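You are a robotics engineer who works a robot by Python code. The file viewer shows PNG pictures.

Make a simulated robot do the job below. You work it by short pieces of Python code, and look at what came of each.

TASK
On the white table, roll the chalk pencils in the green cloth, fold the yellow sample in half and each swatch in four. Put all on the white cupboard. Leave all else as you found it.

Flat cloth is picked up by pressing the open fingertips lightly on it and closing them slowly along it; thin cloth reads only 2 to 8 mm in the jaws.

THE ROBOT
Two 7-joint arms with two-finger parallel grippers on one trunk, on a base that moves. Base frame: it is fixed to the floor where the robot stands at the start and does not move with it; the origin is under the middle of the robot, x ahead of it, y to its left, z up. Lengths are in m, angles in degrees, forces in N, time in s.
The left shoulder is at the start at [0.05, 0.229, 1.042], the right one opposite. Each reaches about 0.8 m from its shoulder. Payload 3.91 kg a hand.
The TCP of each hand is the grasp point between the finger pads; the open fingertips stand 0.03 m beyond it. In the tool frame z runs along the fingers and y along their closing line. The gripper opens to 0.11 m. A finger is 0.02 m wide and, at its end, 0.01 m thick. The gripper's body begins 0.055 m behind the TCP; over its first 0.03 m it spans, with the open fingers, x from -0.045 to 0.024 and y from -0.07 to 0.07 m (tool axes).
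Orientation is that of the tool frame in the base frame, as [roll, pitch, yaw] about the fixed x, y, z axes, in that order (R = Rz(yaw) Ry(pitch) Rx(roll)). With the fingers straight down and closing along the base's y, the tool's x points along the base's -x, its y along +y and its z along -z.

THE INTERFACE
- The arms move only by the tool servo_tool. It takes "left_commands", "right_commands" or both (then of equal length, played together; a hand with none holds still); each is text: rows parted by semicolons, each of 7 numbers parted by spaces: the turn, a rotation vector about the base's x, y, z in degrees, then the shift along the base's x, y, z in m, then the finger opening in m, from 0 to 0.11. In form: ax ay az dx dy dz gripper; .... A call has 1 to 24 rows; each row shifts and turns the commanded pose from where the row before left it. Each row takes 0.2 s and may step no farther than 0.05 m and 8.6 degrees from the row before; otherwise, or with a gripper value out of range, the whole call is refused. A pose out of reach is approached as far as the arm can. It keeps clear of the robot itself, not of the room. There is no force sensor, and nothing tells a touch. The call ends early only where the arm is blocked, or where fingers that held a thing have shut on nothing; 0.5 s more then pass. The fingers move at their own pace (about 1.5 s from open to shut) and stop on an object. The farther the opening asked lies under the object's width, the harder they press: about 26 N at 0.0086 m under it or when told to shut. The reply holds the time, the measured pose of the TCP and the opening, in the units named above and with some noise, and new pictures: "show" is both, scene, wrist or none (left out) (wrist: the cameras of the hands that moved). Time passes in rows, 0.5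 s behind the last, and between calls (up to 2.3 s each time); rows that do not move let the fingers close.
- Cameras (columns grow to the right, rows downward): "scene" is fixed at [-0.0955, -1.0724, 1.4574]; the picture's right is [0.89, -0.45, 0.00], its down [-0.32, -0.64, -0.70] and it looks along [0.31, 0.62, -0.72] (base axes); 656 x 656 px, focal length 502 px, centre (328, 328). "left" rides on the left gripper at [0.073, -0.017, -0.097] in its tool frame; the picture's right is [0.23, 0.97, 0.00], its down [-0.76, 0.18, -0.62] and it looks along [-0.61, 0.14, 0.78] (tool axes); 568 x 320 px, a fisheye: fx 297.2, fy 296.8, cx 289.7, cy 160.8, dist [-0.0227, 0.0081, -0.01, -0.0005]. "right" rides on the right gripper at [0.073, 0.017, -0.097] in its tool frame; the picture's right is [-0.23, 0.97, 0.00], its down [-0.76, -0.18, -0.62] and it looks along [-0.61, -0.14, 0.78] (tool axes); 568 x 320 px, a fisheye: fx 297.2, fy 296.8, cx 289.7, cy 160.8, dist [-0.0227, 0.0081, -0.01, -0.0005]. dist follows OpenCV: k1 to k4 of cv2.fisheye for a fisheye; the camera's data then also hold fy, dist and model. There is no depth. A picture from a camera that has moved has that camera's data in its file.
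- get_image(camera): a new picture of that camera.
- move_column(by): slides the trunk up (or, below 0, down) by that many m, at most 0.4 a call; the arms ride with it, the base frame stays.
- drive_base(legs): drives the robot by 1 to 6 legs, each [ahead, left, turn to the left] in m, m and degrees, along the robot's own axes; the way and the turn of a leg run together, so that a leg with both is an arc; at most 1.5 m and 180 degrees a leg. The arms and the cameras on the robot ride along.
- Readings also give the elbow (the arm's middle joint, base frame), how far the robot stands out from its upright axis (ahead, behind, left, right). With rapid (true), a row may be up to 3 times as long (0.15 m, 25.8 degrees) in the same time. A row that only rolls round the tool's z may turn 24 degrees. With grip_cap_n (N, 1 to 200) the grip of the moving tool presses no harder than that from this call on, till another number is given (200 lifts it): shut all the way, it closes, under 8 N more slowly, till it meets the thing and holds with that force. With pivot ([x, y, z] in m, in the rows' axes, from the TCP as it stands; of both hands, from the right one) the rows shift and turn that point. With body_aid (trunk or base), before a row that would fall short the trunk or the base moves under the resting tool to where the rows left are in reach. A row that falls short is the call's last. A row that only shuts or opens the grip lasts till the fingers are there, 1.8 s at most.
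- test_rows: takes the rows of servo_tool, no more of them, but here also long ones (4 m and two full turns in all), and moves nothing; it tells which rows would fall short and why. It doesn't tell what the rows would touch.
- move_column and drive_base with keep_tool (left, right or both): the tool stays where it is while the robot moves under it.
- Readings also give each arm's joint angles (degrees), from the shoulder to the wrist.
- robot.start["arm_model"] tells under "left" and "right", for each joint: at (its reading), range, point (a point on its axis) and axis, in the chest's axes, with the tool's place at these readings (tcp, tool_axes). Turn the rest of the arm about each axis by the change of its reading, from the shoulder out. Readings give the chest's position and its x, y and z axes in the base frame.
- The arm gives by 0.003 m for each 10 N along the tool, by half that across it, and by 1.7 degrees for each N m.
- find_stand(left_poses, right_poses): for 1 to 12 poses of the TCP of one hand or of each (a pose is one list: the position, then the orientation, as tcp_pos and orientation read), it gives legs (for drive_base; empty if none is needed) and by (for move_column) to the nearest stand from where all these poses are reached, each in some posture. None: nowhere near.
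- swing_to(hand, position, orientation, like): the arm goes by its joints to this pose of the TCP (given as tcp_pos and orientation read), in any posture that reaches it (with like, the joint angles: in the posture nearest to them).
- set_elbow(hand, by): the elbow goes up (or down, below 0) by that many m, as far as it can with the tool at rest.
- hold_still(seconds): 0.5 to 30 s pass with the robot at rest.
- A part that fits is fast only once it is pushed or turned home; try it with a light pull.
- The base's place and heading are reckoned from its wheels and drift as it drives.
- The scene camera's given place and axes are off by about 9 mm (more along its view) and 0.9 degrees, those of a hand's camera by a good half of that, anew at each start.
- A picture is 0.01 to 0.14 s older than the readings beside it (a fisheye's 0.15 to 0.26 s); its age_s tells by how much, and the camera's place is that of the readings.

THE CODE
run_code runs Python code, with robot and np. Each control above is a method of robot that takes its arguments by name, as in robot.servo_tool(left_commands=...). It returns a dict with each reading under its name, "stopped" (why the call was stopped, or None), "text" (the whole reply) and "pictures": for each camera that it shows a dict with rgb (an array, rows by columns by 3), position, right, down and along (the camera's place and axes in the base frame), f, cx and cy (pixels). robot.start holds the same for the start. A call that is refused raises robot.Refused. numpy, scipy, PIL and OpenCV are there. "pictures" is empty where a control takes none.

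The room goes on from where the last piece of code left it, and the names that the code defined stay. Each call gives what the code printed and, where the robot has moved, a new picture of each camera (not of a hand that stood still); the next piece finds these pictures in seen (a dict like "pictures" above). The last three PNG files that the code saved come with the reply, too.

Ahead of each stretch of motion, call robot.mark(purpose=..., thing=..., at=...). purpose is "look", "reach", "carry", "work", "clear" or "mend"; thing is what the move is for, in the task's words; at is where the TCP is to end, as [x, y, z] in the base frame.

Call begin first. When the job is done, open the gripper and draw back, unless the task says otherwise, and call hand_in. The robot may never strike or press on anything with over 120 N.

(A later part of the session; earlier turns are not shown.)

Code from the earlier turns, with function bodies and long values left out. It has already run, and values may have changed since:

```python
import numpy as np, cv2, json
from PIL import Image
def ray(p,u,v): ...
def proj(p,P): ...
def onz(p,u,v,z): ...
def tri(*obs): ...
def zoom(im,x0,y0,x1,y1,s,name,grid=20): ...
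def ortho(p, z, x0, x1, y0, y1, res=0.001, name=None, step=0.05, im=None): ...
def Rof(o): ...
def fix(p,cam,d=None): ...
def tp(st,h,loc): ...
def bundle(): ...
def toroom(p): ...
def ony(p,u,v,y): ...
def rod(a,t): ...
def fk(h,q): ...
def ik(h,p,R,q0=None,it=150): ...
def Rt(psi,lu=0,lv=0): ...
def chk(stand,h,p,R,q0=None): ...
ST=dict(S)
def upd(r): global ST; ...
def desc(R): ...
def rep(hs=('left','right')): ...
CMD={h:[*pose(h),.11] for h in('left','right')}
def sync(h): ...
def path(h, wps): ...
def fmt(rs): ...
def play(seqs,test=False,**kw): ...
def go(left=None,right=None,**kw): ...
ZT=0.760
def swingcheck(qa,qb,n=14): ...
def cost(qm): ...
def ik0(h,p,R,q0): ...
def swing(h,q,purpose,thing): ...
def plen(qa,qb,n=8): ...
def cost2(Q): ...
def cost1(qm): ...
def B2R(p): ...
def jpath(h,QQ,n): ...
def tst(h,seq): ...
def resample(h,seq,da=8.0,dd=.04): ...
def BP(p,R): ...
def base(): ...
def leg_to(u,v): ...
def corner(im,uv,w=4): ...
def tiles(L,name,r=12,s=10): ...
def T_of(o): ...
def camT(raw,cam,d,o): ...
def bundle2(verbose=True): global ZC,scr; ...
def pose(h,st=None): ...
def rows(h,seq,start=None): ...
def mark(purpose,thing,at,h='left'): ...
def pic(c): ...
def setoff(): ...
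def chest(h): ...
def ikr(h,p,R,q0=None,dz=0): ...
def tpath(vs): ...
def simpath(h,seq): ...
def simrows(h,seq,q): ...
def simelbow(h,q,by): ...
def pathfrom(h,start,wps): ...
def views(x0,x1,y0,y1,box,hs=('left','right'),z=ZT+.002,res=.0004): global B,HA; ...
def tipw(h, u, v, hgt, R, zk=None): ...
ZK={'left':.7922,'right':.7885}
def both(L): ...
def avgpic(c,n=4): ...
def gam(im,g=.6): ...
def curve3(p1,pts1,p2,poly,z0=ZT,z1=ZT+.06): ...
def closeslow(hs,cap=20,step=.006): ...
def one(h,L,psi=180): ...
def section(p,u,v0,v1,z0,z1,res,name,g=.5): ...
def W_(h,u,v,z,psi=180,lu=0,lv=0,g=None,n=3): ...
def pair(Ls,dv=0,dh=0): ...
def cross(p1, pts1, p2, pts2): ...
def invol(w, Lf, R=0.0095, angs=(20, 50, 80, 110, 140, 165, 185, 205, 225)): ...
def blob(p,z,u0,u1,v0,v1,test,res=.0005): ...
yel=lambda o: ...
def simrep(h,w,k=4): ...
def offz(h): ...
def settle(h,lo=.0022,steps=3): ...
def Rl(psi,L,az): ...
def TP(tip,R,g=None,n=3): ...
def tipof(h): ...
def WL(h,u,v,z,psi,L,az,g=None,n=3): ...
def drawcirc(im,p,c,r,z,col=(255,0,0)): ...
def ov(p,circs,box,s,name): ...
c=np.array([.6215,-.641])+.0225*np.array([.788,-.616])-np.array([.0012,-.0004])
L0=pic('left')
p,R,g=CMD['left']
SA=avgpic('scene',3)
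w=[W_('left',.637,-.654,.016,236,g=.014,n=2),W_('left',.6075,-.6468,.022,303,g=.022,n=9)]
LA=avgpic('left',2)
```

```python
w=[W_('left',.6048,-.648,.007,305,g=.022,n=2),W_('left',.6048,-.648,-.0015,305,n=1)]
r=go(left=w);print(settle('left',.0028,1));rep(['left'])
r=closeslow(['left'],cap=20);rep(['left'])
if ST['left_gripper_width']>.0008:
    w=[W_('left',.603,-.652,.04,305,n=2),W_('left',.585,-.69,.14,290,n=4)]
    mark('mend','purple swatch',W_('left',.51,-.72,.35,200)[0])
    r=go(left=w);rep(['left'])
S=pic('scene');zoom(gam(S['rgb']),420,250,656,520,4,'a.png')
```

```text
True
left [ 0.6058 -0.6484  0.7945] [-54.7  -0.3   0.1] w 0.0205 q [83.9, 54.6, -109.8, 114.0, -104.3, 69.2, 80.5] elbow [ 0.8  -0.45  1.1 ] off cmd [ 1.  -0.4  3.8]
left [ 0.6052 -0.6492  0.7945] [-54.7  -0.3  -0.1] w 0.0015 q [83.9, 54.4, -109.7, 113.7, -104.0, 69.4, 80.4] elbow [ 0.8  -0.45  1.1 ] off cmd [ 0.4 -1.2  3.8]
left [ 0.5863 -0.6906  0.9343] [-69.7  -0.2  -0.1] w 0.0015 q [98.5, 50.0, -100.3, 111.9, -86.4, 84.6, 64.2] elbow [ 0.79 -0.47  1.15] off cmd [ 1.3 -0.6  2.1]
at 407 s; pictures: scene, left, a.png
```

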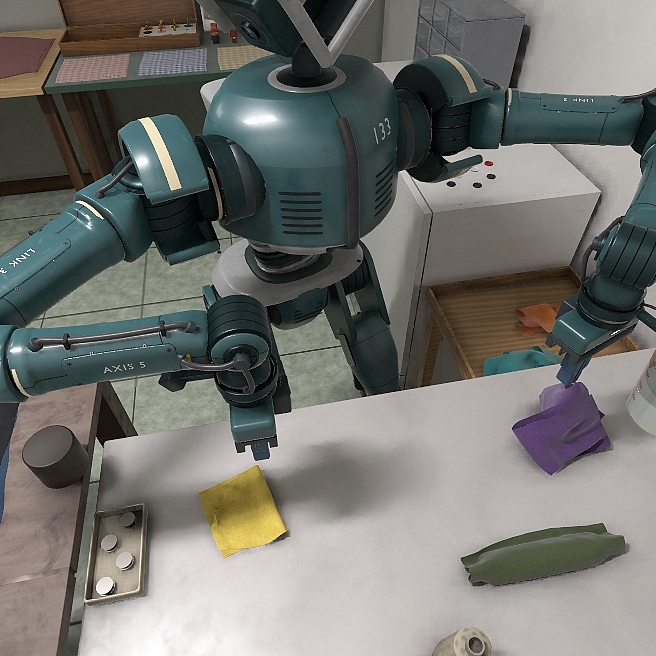

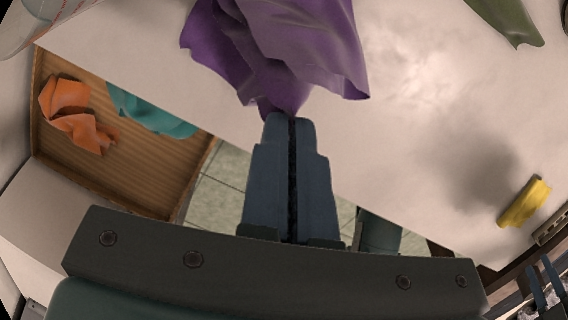

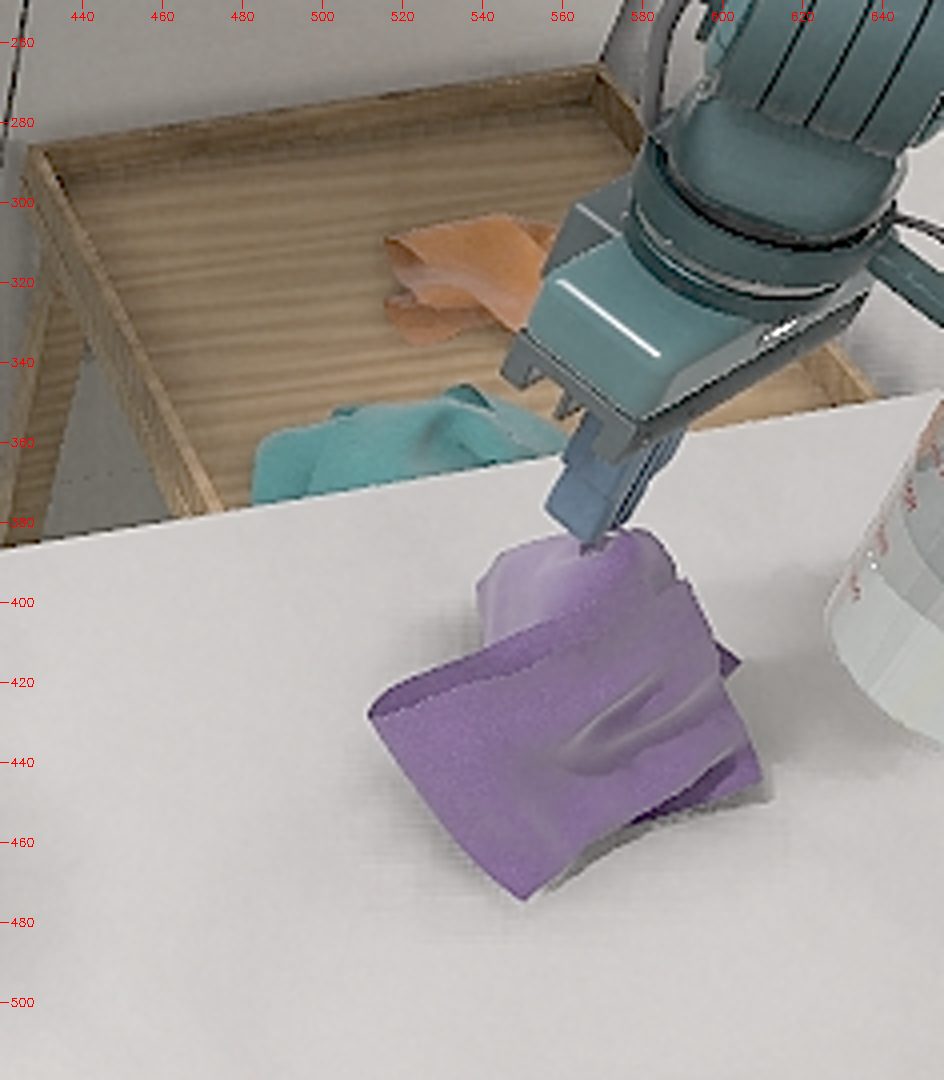

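```python
w=[W_('left',.555,-.695,.25,270,n=4),W_('left',.51,-.715,.355,215,n=8)]
simrep('left',w,4)
r=go(left=w);rep(['left'])
S=avgpic('scene',2);zoom(gam(S['rgb']),420,160,656,480,4,'a.png')
L=avgpic('left',2);zoom(gam(L['rgb']),130,0,470,260,3,'b.png')
```

```text
left [100.  50. -99. 112. -85.  86.  60.] 0.0 [ 0.78 -0.46  1.16]
left [110.  43. -91. 107. -72.  98.  41.] 0.0 [ 0.76 -0.48  1.2 ]
left [113.  35. -85.  98. -68. 105.  15.] 0.0 [ 0.73 -0.51  1.23]
left [113.  32. -82.  94. -68. 108.  -5.] 0.0 [ 0.72 -0.52  1.24]
left [ 0.5107 -0.7149  1.1495] [-144.9   -0.1    0.1] w 0.0015 q [119.2, 32.3, -88.9, 94.2, -63.7, 104.3, -6.8] elbow [ 0.72 -0.52  1.26] off cmd [0.7 0.1 2.3]
at 411 s; pictures: scene, left, a.png, b.png
```

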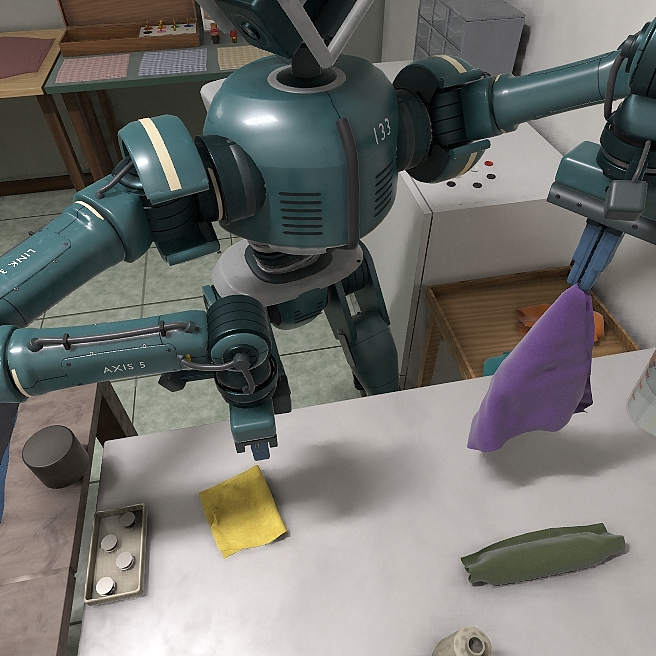

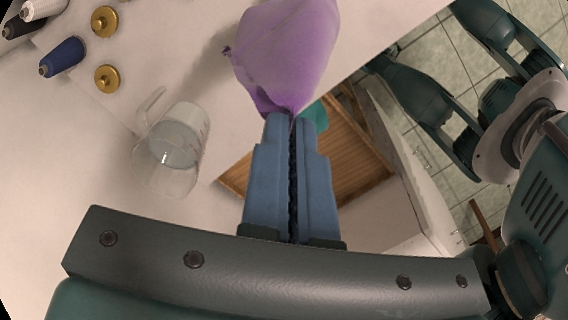

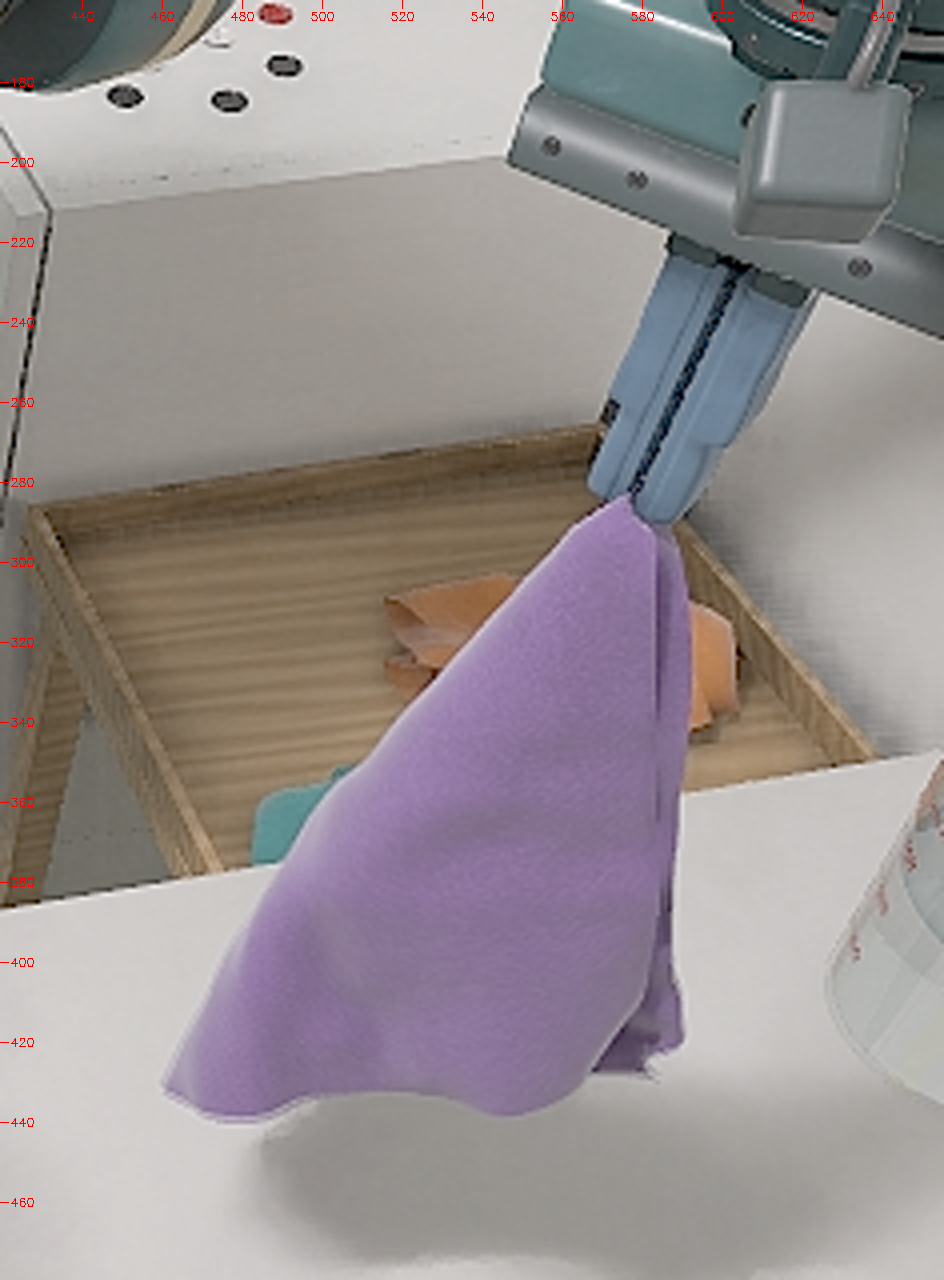

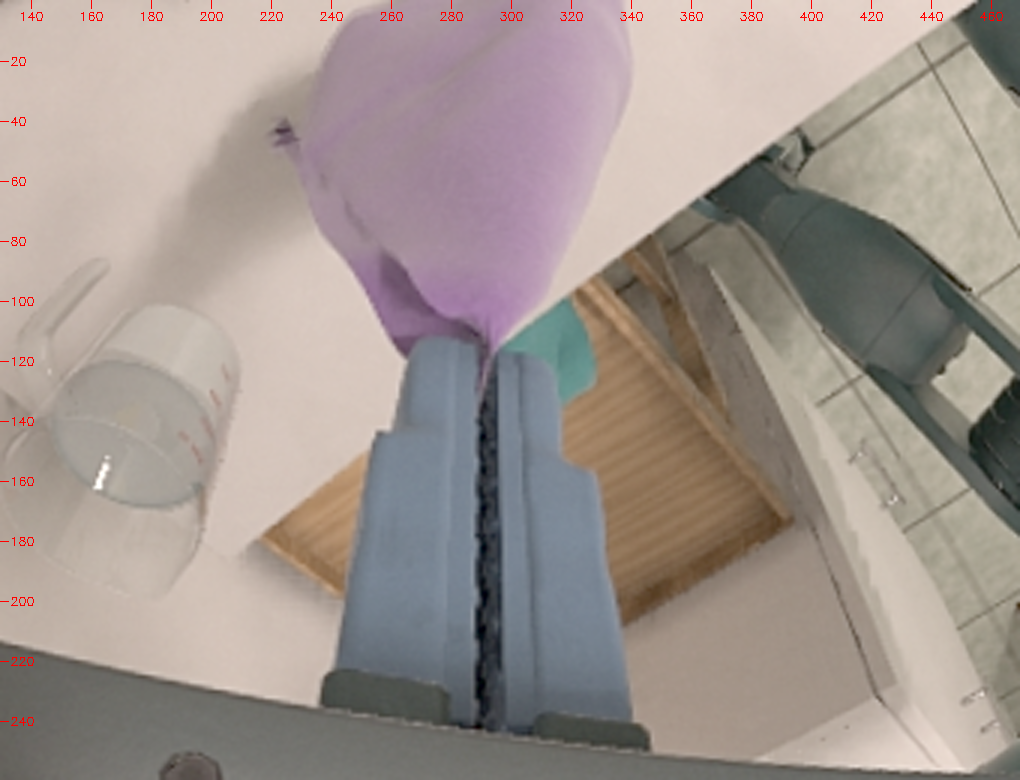

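```python
S=avgpic('scene',3);L=avgpic('left',3)
zoom(gam(S['rgb']),530,360,610,450,12,'a.png',10)
zoom(gam(L['rgb']),200,0,350,130,8,'b.png',10)
print(tri((S,583,427),(L,222,43)))
print(tipof('left'))
```

```text
(array([ 0.586 , -0.7583,  0.8785]), [6.082699601540139e-05, 6.08269960154967e-05])
[ 0.5107 -0.7149  1.1195]
at 413 s; pictures: a.png, b.png
```

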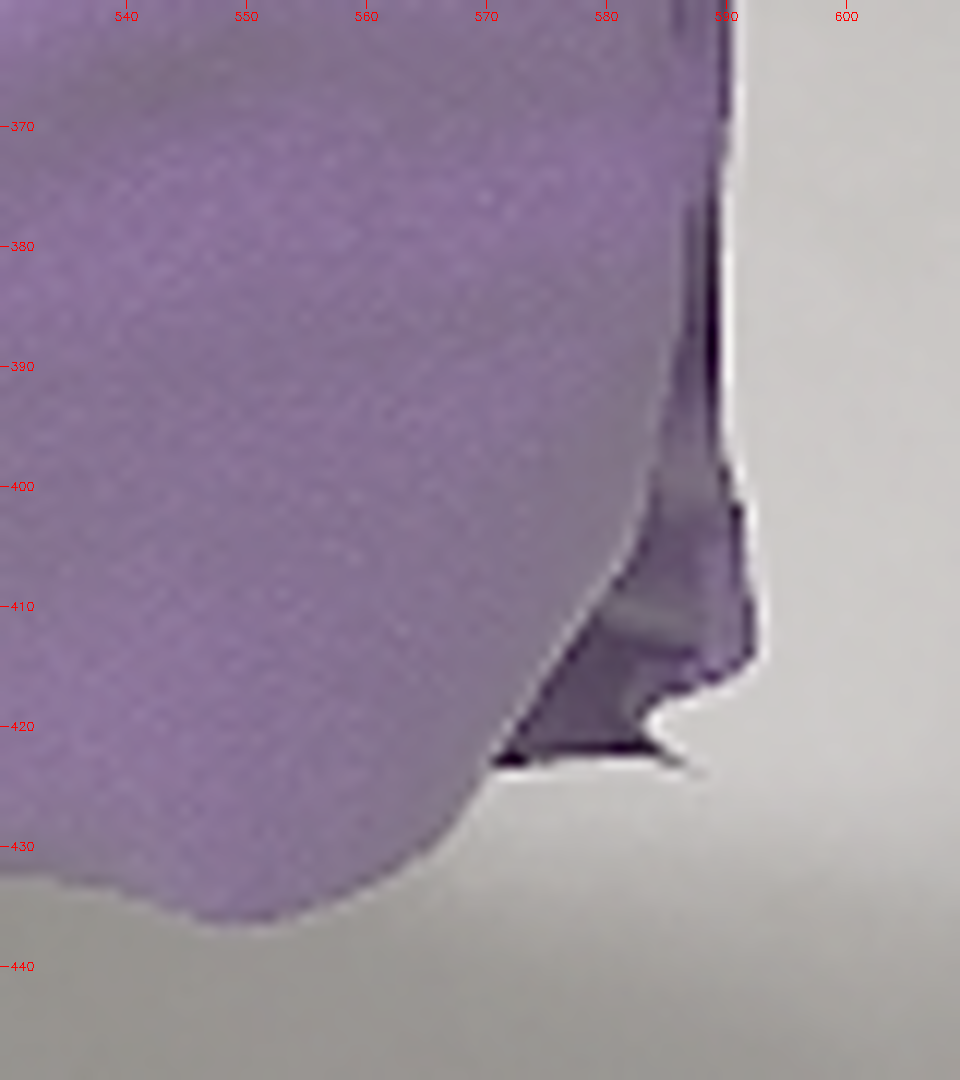

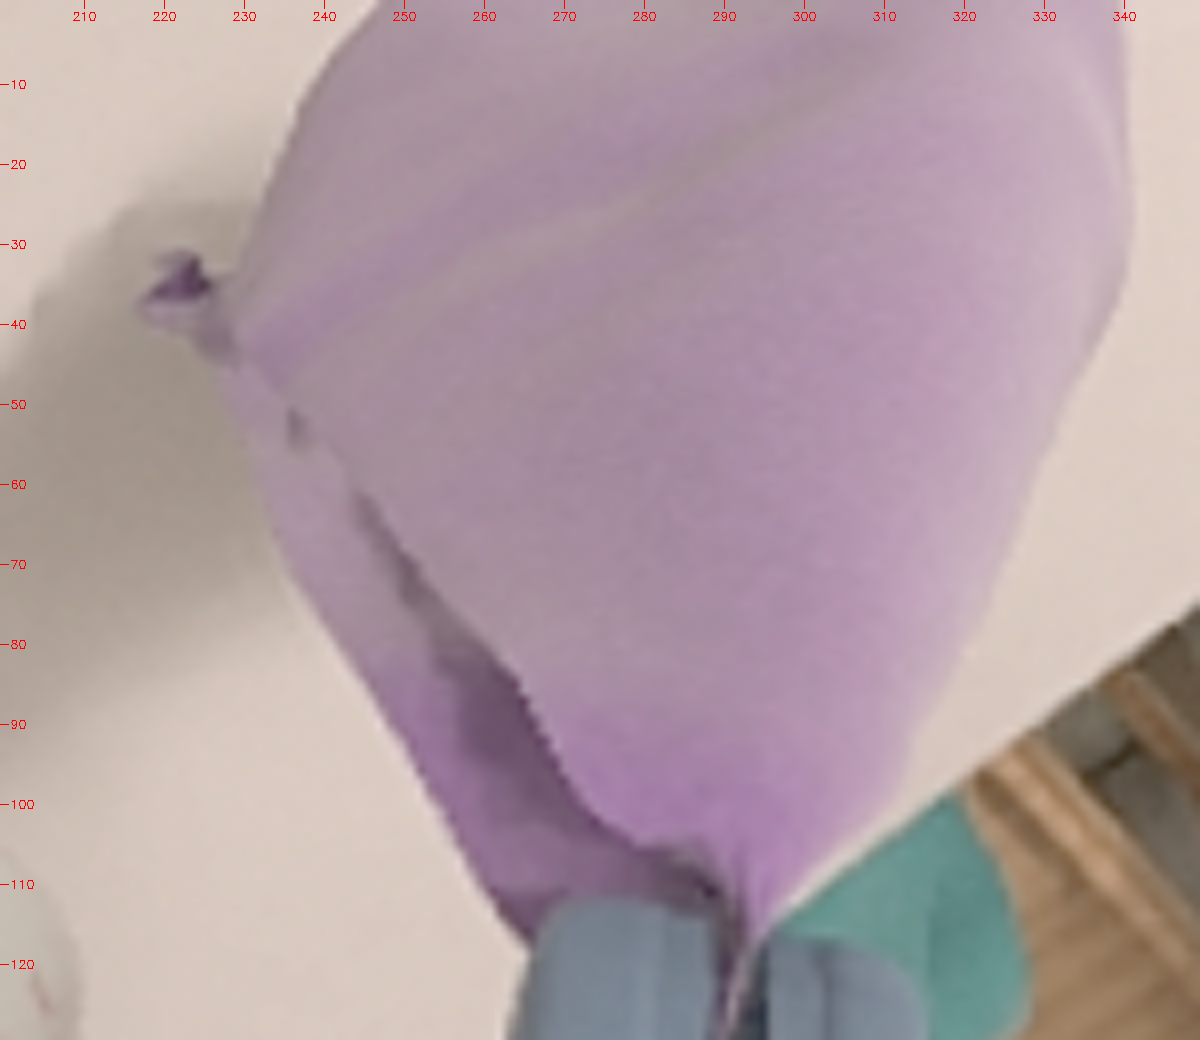

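```python
print(robot.start['arm_model']['left']['range'])
wl=[W_('left',.505,-.718,.35,150,n=6),W_('left',.50,-.72,.33,72,n=7),W_('left',.50,-.72,.305,72,n=3)]
simrep('left',wl,4)
Rr=Rl(175,58,175)
wr=[TP((.22,-.715,.905),Rl(178,30,178),.024,6),TP((.335,-.728,.885),Rr,.024,10)]
simrep('right',wr,4)
```

```text
[[-66.0, 170.0], [-23.0, 147.0], [-147.0, 147.0], [2.0, 144.0], [-164.0, 164.0], [-115.0, 115.0], [-172.0, 172.0]]
left [118.  32. -88.  94. -64. 105. -17.] 0.0 [ 0.71 -0.51  1.25]
left [114.  31. -82.  94. -67. 108. -59.] 0.0 [ 0.71 -0.52  1.24]
left [ 109.   30.  -78.   95.  -71.  110. -101.] 0.0 [ 0.71 -0.53  1.22]
left [ 105.   30.  -74.   96.  -74.  111. -144.] 0.0 [ 0.71 -0.54  1.2 ]
left [ 102.   31.  -75.   99.  -76.  109. -144.] 0.0 [ 0.72 -0.54  1.19]
right [ 83.  69. -89. 139.  85. -84.  -2.] 0.0 [-0.16 -0.67  1.11]
right [ 80.  74. -85. 138.  88. -64.  -7.] 0.0 [-0.18 -0.65  1.11]
right [ 75.  71. -86. 137.  82. -48.  -5.] 0.0 [-0.17 -0.66  1.09]
right [ 68.  64. -87. 133.  70. -35.   2.] 0.0 [-0.15 -0.68  1.07]
right [ 62.  63. -87. 131.  63. -24.   4.] 0.0 [-0.15 -0.68  1.05]
at 413 s; pictures: none, as the robot has not moved
```

```python
mark('reach','purple swatch',wr[-1][0],'right')
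r=go(left=wl,right=wr);rep()
def look3():
    global S,L,Rg
    S=avgpic('scene',2);L=avgpic('left',2);Rg=avgpic('right',2)
look3()
zoom(gam(S['rgb']),380,260,620,500,5,'a.png',10)
zoom(gam(L['rgb']),130,0,470,200,3,'b.png')
zoom(gam(Rg['rgb']),130,0,470,260,3,'c.png')
```

```text
Traceback (most recent call last):
  File "code198", line 3, in <module>
    r=go(left=wl,right=wr);rep()
  File "code10", line 58, in go
    return play({h:path(h,w) for h,w in(('left',left),('right',right)) if w},**kw)
  File "code10", line 45, in play
    if not kw.get('rapid'): assert ma<8.6 and md<.05,(h,ma,md)
                                   ^^^^^^^^^^^^^^^^^
AssertionError: ('left', np.float64(11.142857142857151), np.float64(0.011025403248468457))
at 413 s; pictures: none, as the robot has not moved
```

```python
wl=[W_('left',.505,-.718,.35,150,n=8),W_('left',.50,-.72,.33,72,n=10),W_('left',.50,-.72,.305,72,n=3)]
wr=[(None,None,None,5)]+wr
r=go(left=wl,right=wr);rep()
def look3():
    global S,L,Rg
    S=avgpic('scene',2);L=avgpic('left',2);Rg=avgpic('right',2)
look3()
zoom(gam(S['rgb']),380,260,620,500,5,'a.png',10)
zoom(gam(L['rgb']),130,0,470,200,3,'b.png')
zoom(gam(Rg['rgb']),130,0,470,260,3,'c.png')
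```

```text
left [ 0.5011 -0.7199  1.0989] [72.2  0.3  0. ] w 0.0015 q [111.4, 32.6, -87.0, 98.9, -69.4, 101.0, -146.5] elbow [ 0.73 -0.53  1.22] off cmd [1.1 0.1 1.7]
right [ 0.3089 -0.7258  0.9016] [174.9 -57.6   8.3] w 0.0247 q [62.5, 62.9, -87.0, 131.0, 62.4, -24.5, 4.6] elbow [-0.14 -0.69  1.05] off cmd [-0.7  0.   0.7]
at 418 s; pictures: scene, right, left, a.png, b.png, c.png
```

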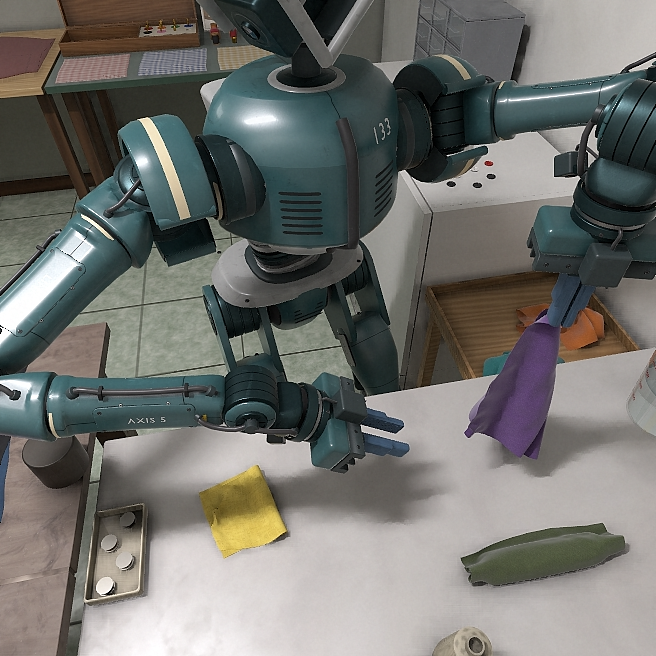

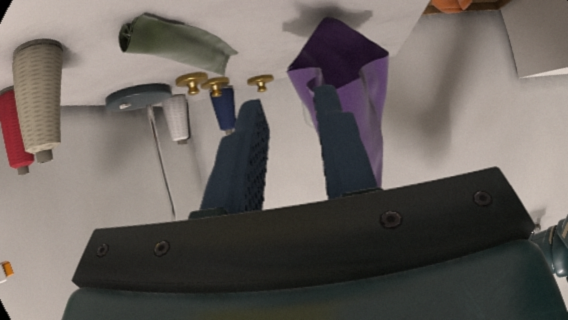

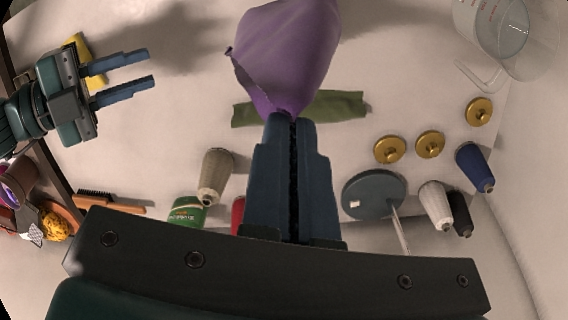

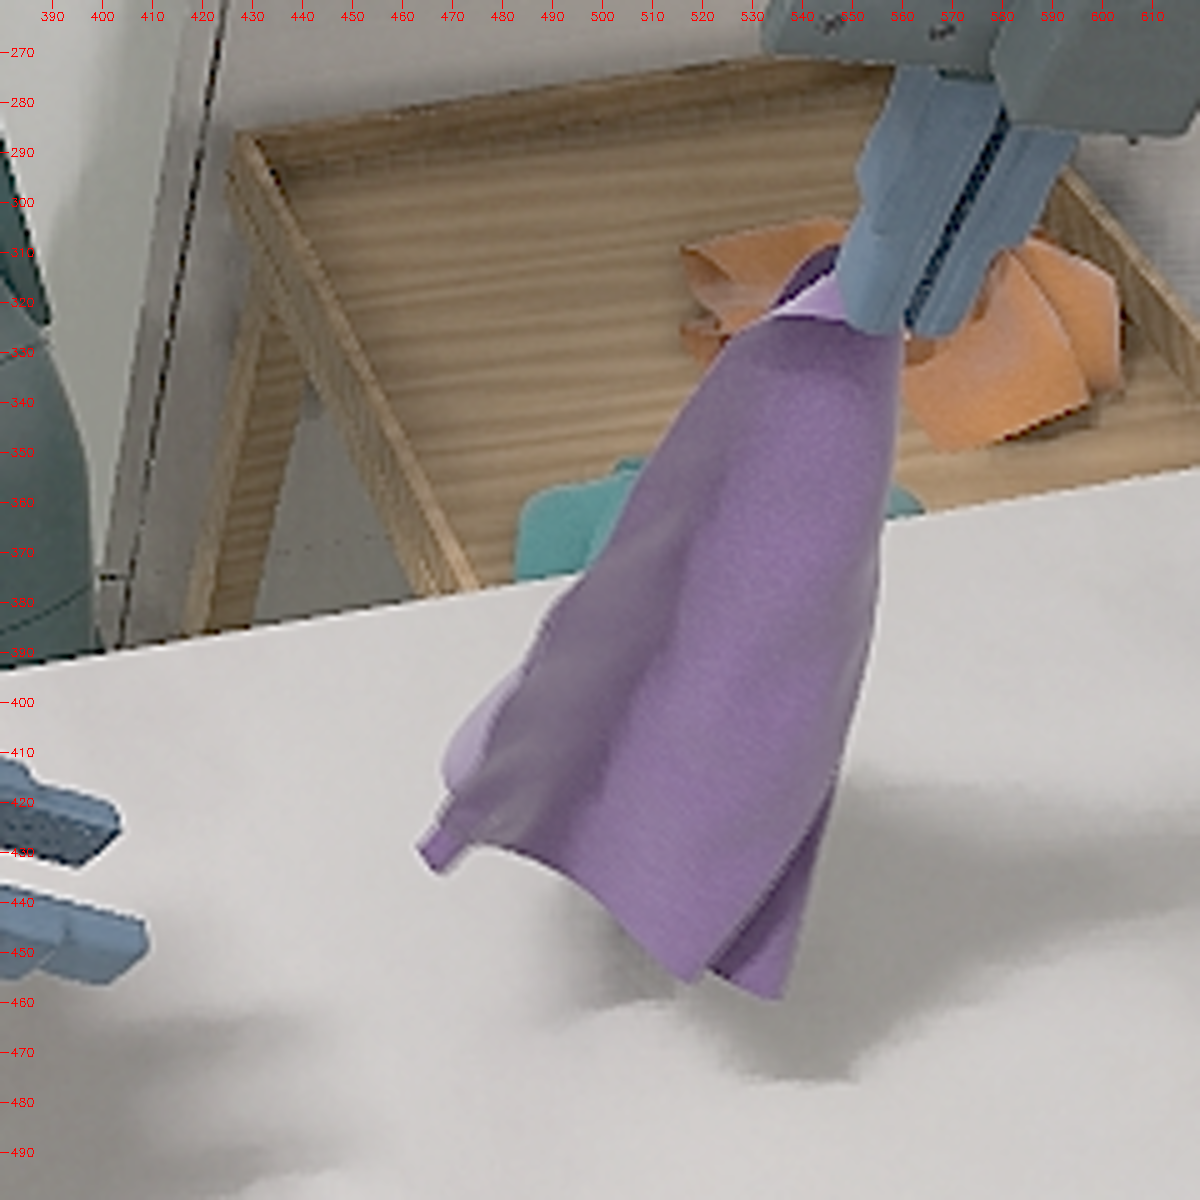

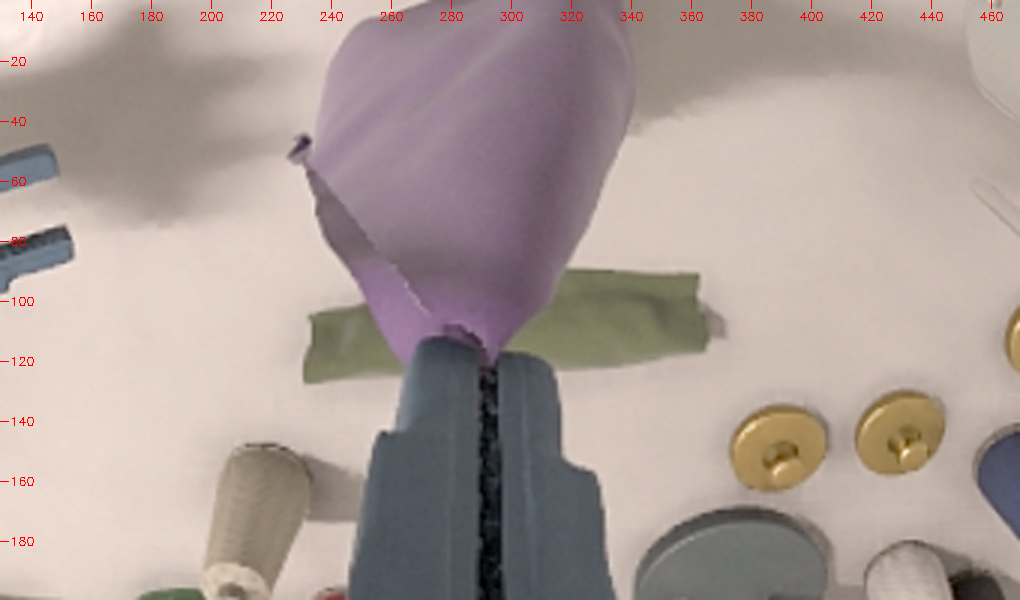

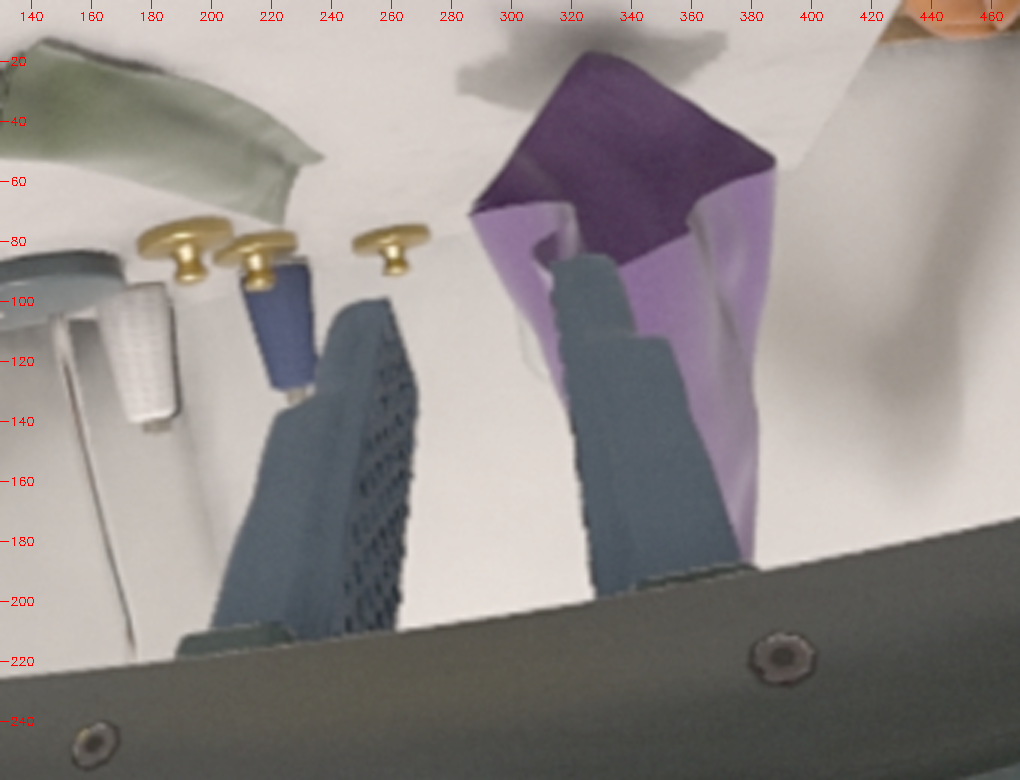

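```python
look3()
zoom(gam(S['rgb']),440,390,520,470,12,'a.png',10)
zoom(gam(L['rgb']),210,20,290,100,12,'b.png',10)
zoom(gam(Rg['rgb']),280,0,400,120,8,'c.png',10)
print(tri((S,465,431),(L,230,49),(Rg,310,85)))
print(tri((S,518,456),(Rg,287,71)))
```

```text
(array([ 0.4303, -0.728 ,  0.8646]), [0.0029810637960525385, 0.0027425214443238203, 0.002636379037832958])
(array([ 0.5044, -0.7588,  0.8312]), [0.000752930769141546, 0.0007529307691413873])
at 419 s; pictures: a.png, b.png, c.png
```

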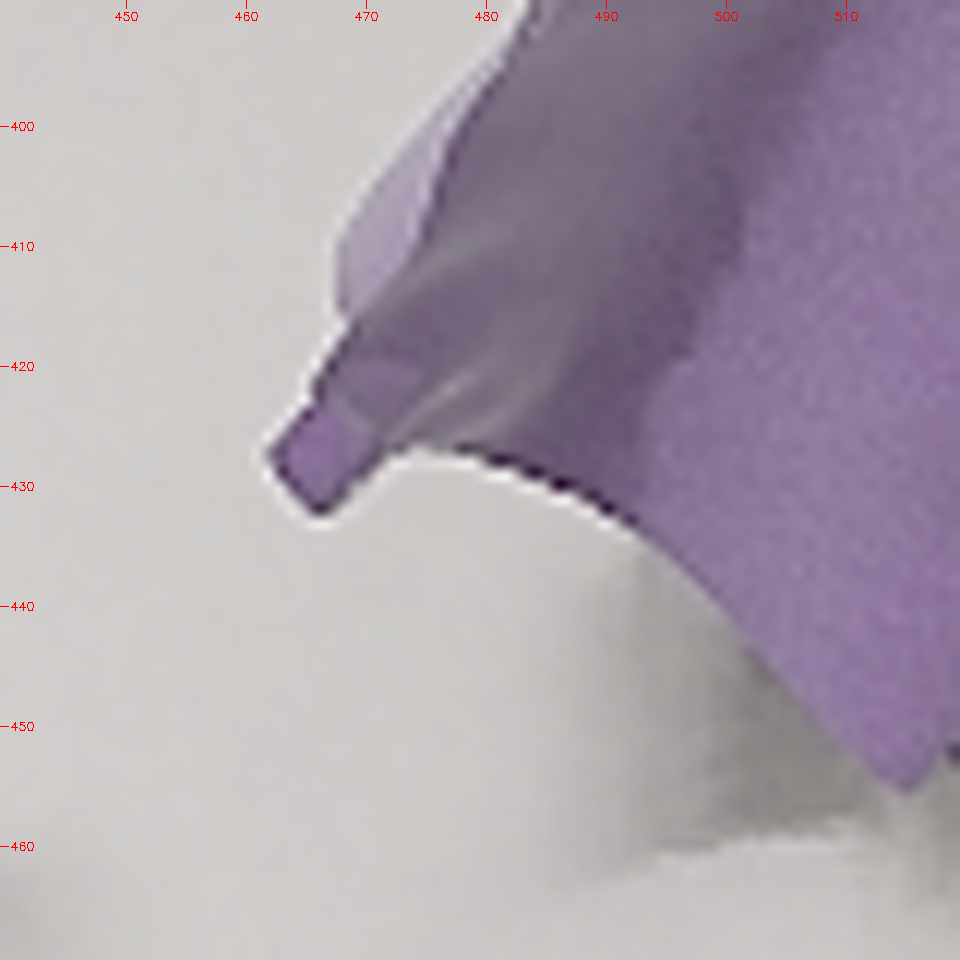

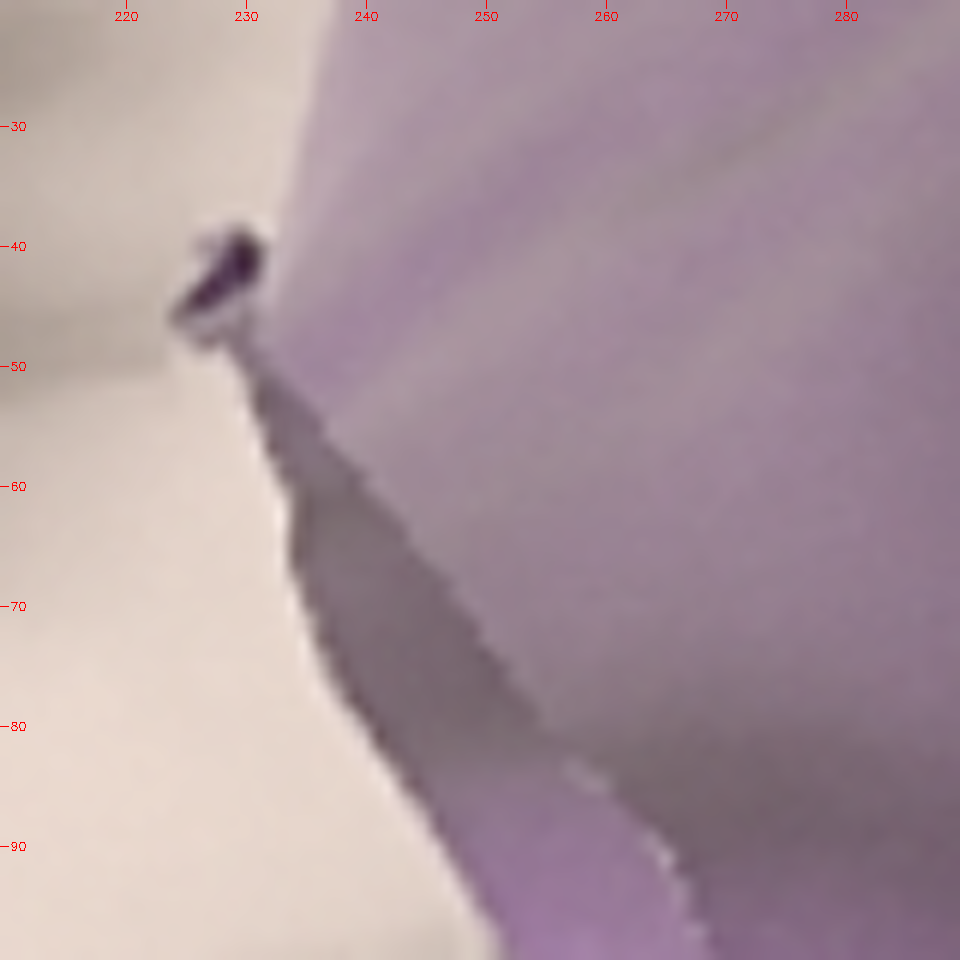

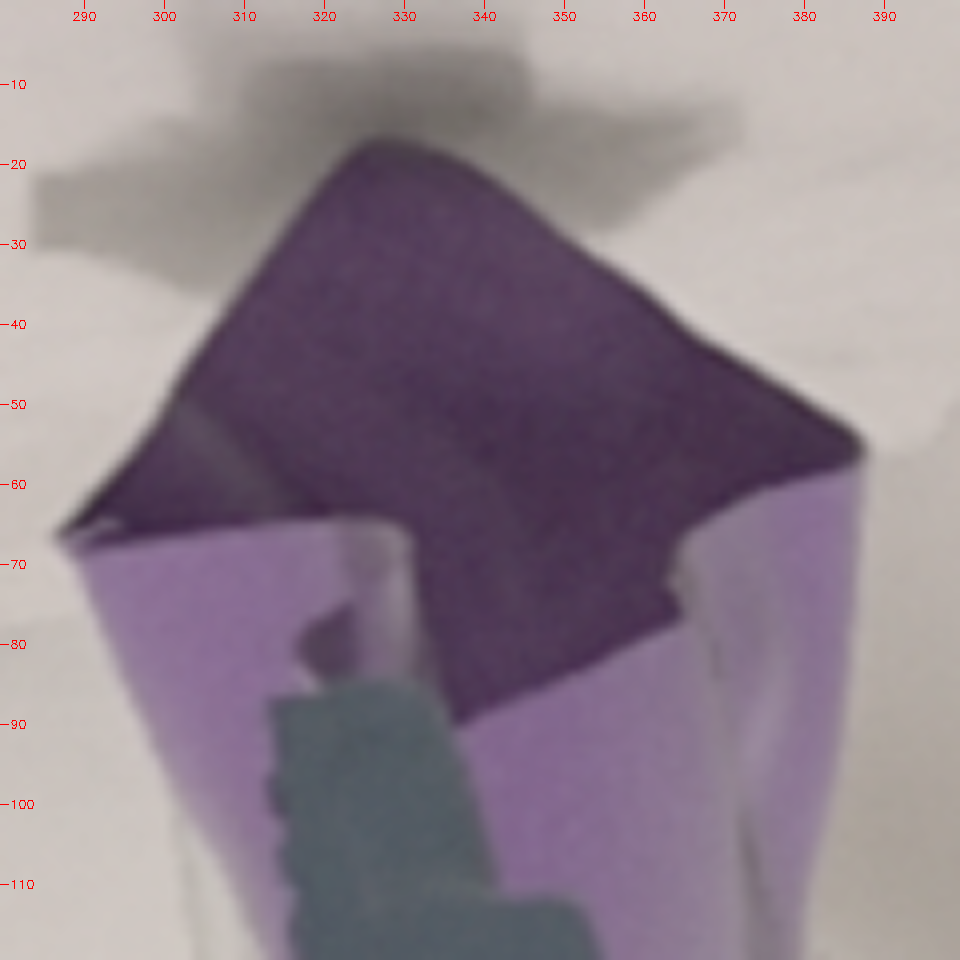

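```python
r=go(left=[W_('left',.50,-.72,.293,72,n=3)],right=[TP((.398,-.722,.872),Rr,.024,4)])
look3()
zoom(gam(S['rgb']),420,390,520,490,10,'a.png',10)
zoom(gam(L['rgb']),170,10,290,110,9,'b.png',10)
zoom(gam(Rg['rgb']),220,0,400,150,6,'c.png',10)
```

```text
at 420 s; pictures: scene, right, left, a.png, b.png, c.png
```

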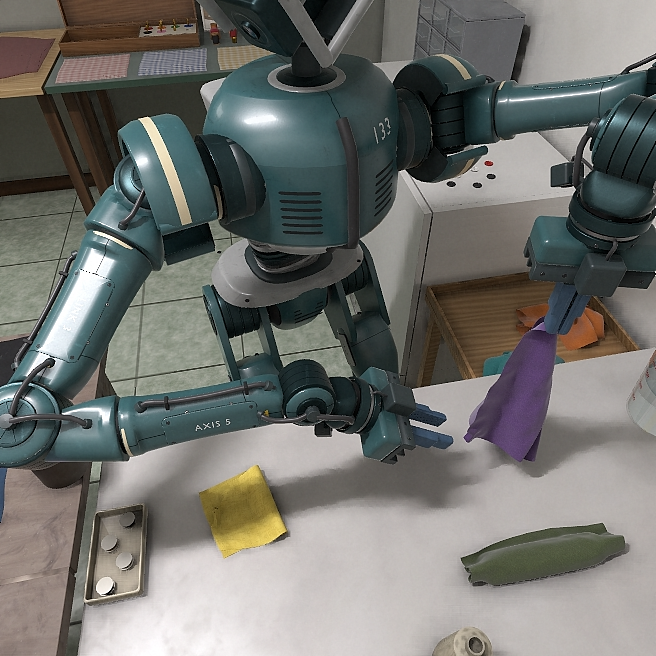

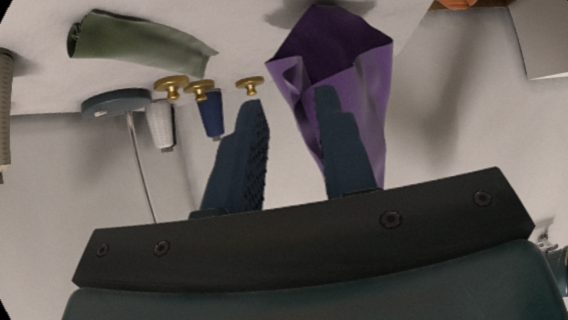

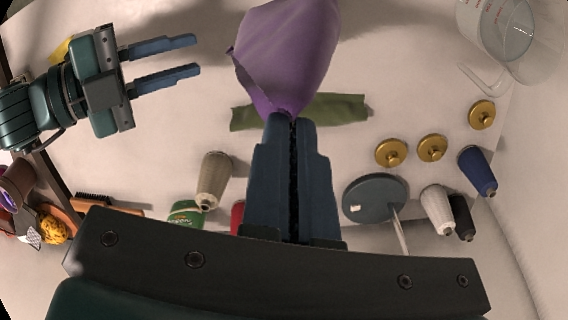

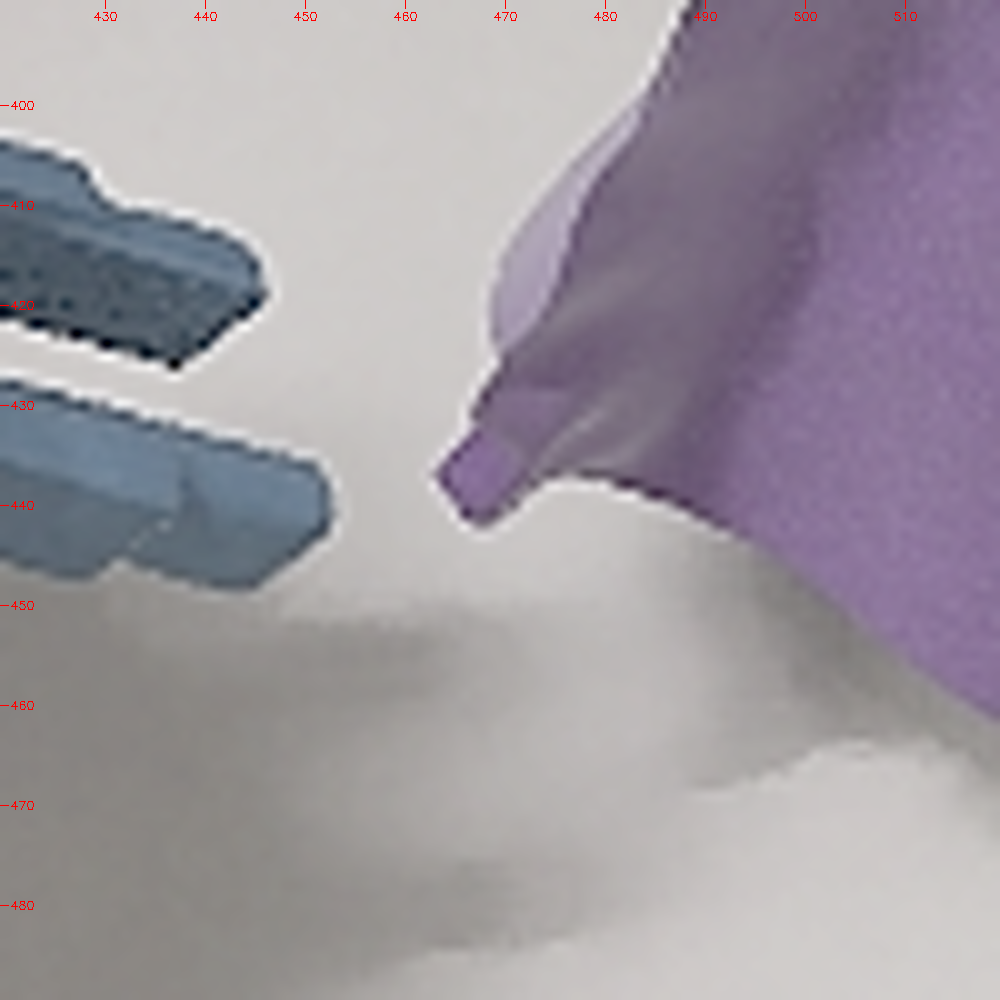

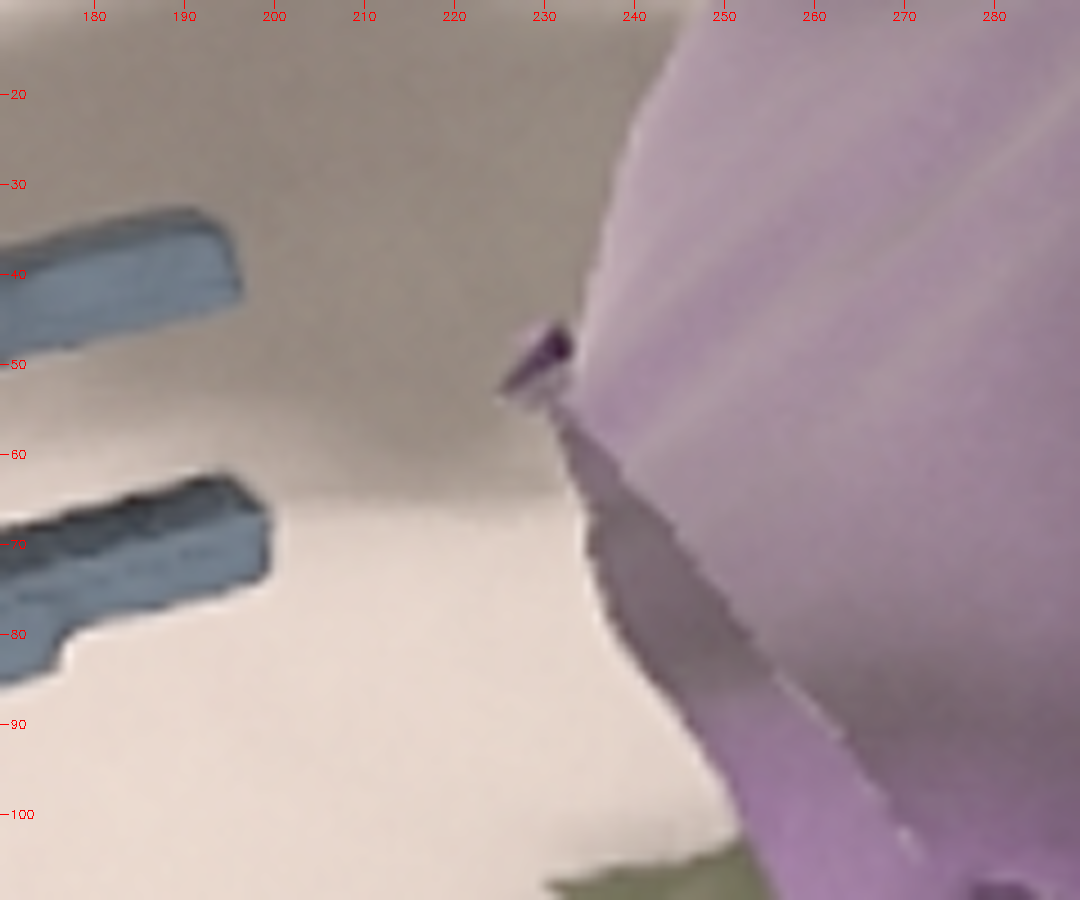

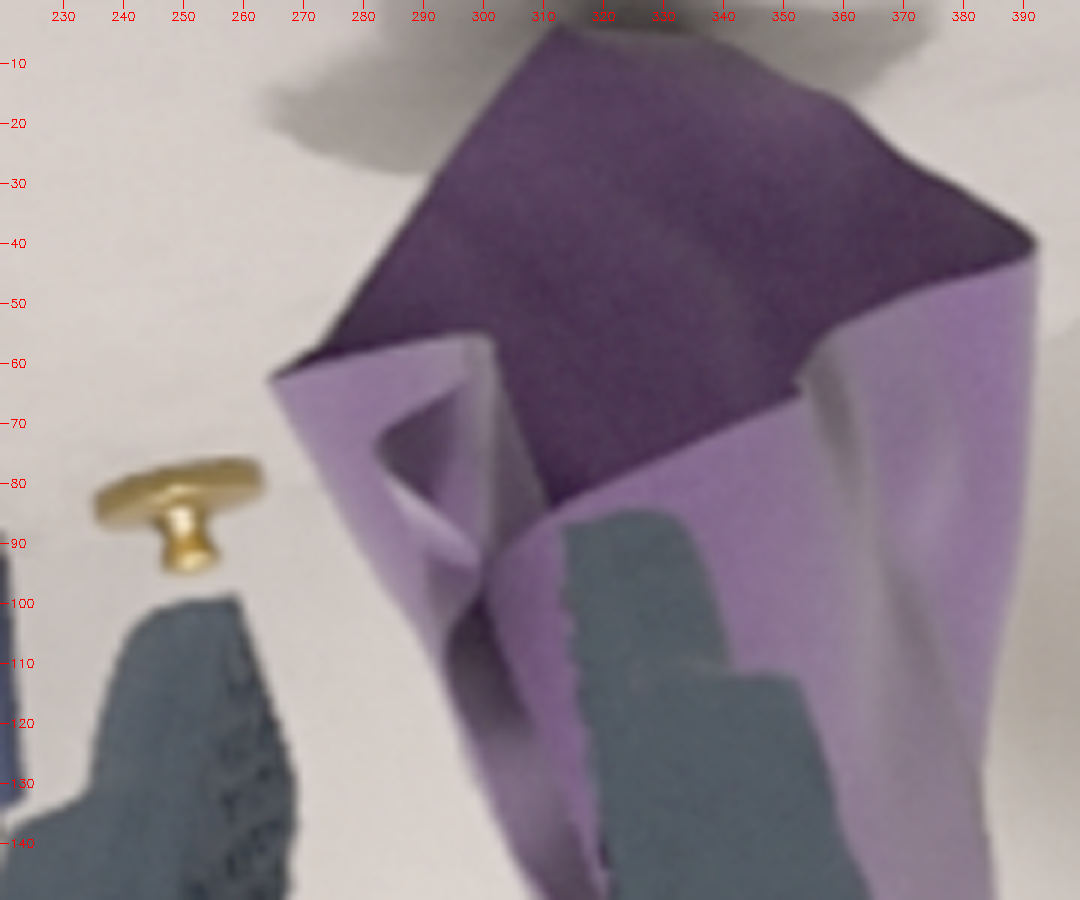

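```python
print('tip',tri((S,467.5,441.5),(L,226,52),(Rg,283,75)))
print('tip2',tri((S,463.5,437),(L,231,47),(Rg,298,63)))
print('root',tri((S,470,426),(L,232,56),(Rg,299,97)))
print('hem',tri((S,476,437),(Rg,300,55)))
print('fingers', tri((S,446,419),(L,196,42)), tipof('right'), pose('right')[1])
print('wall flap', cross(S,[(469,421),(470,414),(476,406)],L,[(236,30),(234,45),(234,52)]) if False else '')
```

```text
tip (array([ 0.4292, -0.7325,  0.8514]), [0.0060348194331604965, 0.006037693985314494, 0.004478937247584553])
tip2 (array([ 0.4317, -0.7242,  0.8459]), [0.0025739878668186674, 0.006329804020283509, 0.006164856920727404])
root (array([ 0.4367, -0.7268,  0.8691]), [0.0053744459591420135, 0.008115427279458564, 0.00684101410965408])
hem (array([ 0.4577, -0.7199,  0.832 ]), [0.00024126139457114908, 0.00024126139457127934])
fingers (array([ 0.4036, -0.7108,  0.8846]), [0.003267711959864228, 0.00326771195986405]) [ 0.3977 -0.7222  0.8731] [[-0.5338  0.0893  0.8409]
 [ 0.0471  0.996  -0.0759]
 [-0.8443 -0.0009 -0.5358]]
wall flap 
at 420 s; pictures: none, as the robot has not moved
```

```python
look3()
p,R=pose('right');t=tipof('right');g=ST['right_gripper_width']
pts=np.array([t+R[:,1]*s*g/2+R[:,0]*x for s in(1,-1) for x in(.009,-.009)])
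for nm,P in(('S',S),('L',L),('R',Rg)): print(nm,np.round(proj(P,pts),1).tolist())
zoom(gam(S['rgb']),420,390,520,490,10,'a.png',10)
zoom(gam(L['rgb']),170,10,290,110,9,'b.png',10)
zoom(gam(Rg['rgb']),220,0,400,150,6,'c.png',10)
```

```text
S [[434.8, 425.8], [443.3, 419.1], [439.3, 441.3], [448.0, 434.7]]
L [[195.2, 39.1], [199.6, 42.0], [197.6, 59.3], [202.0, 63.2]]
R [[311.9, 90.0], [318.5, 121.3], [261.5, 100.3], [271.2, 130.4]]
at 420 s; pictures: a.png, b.png, c.png
```

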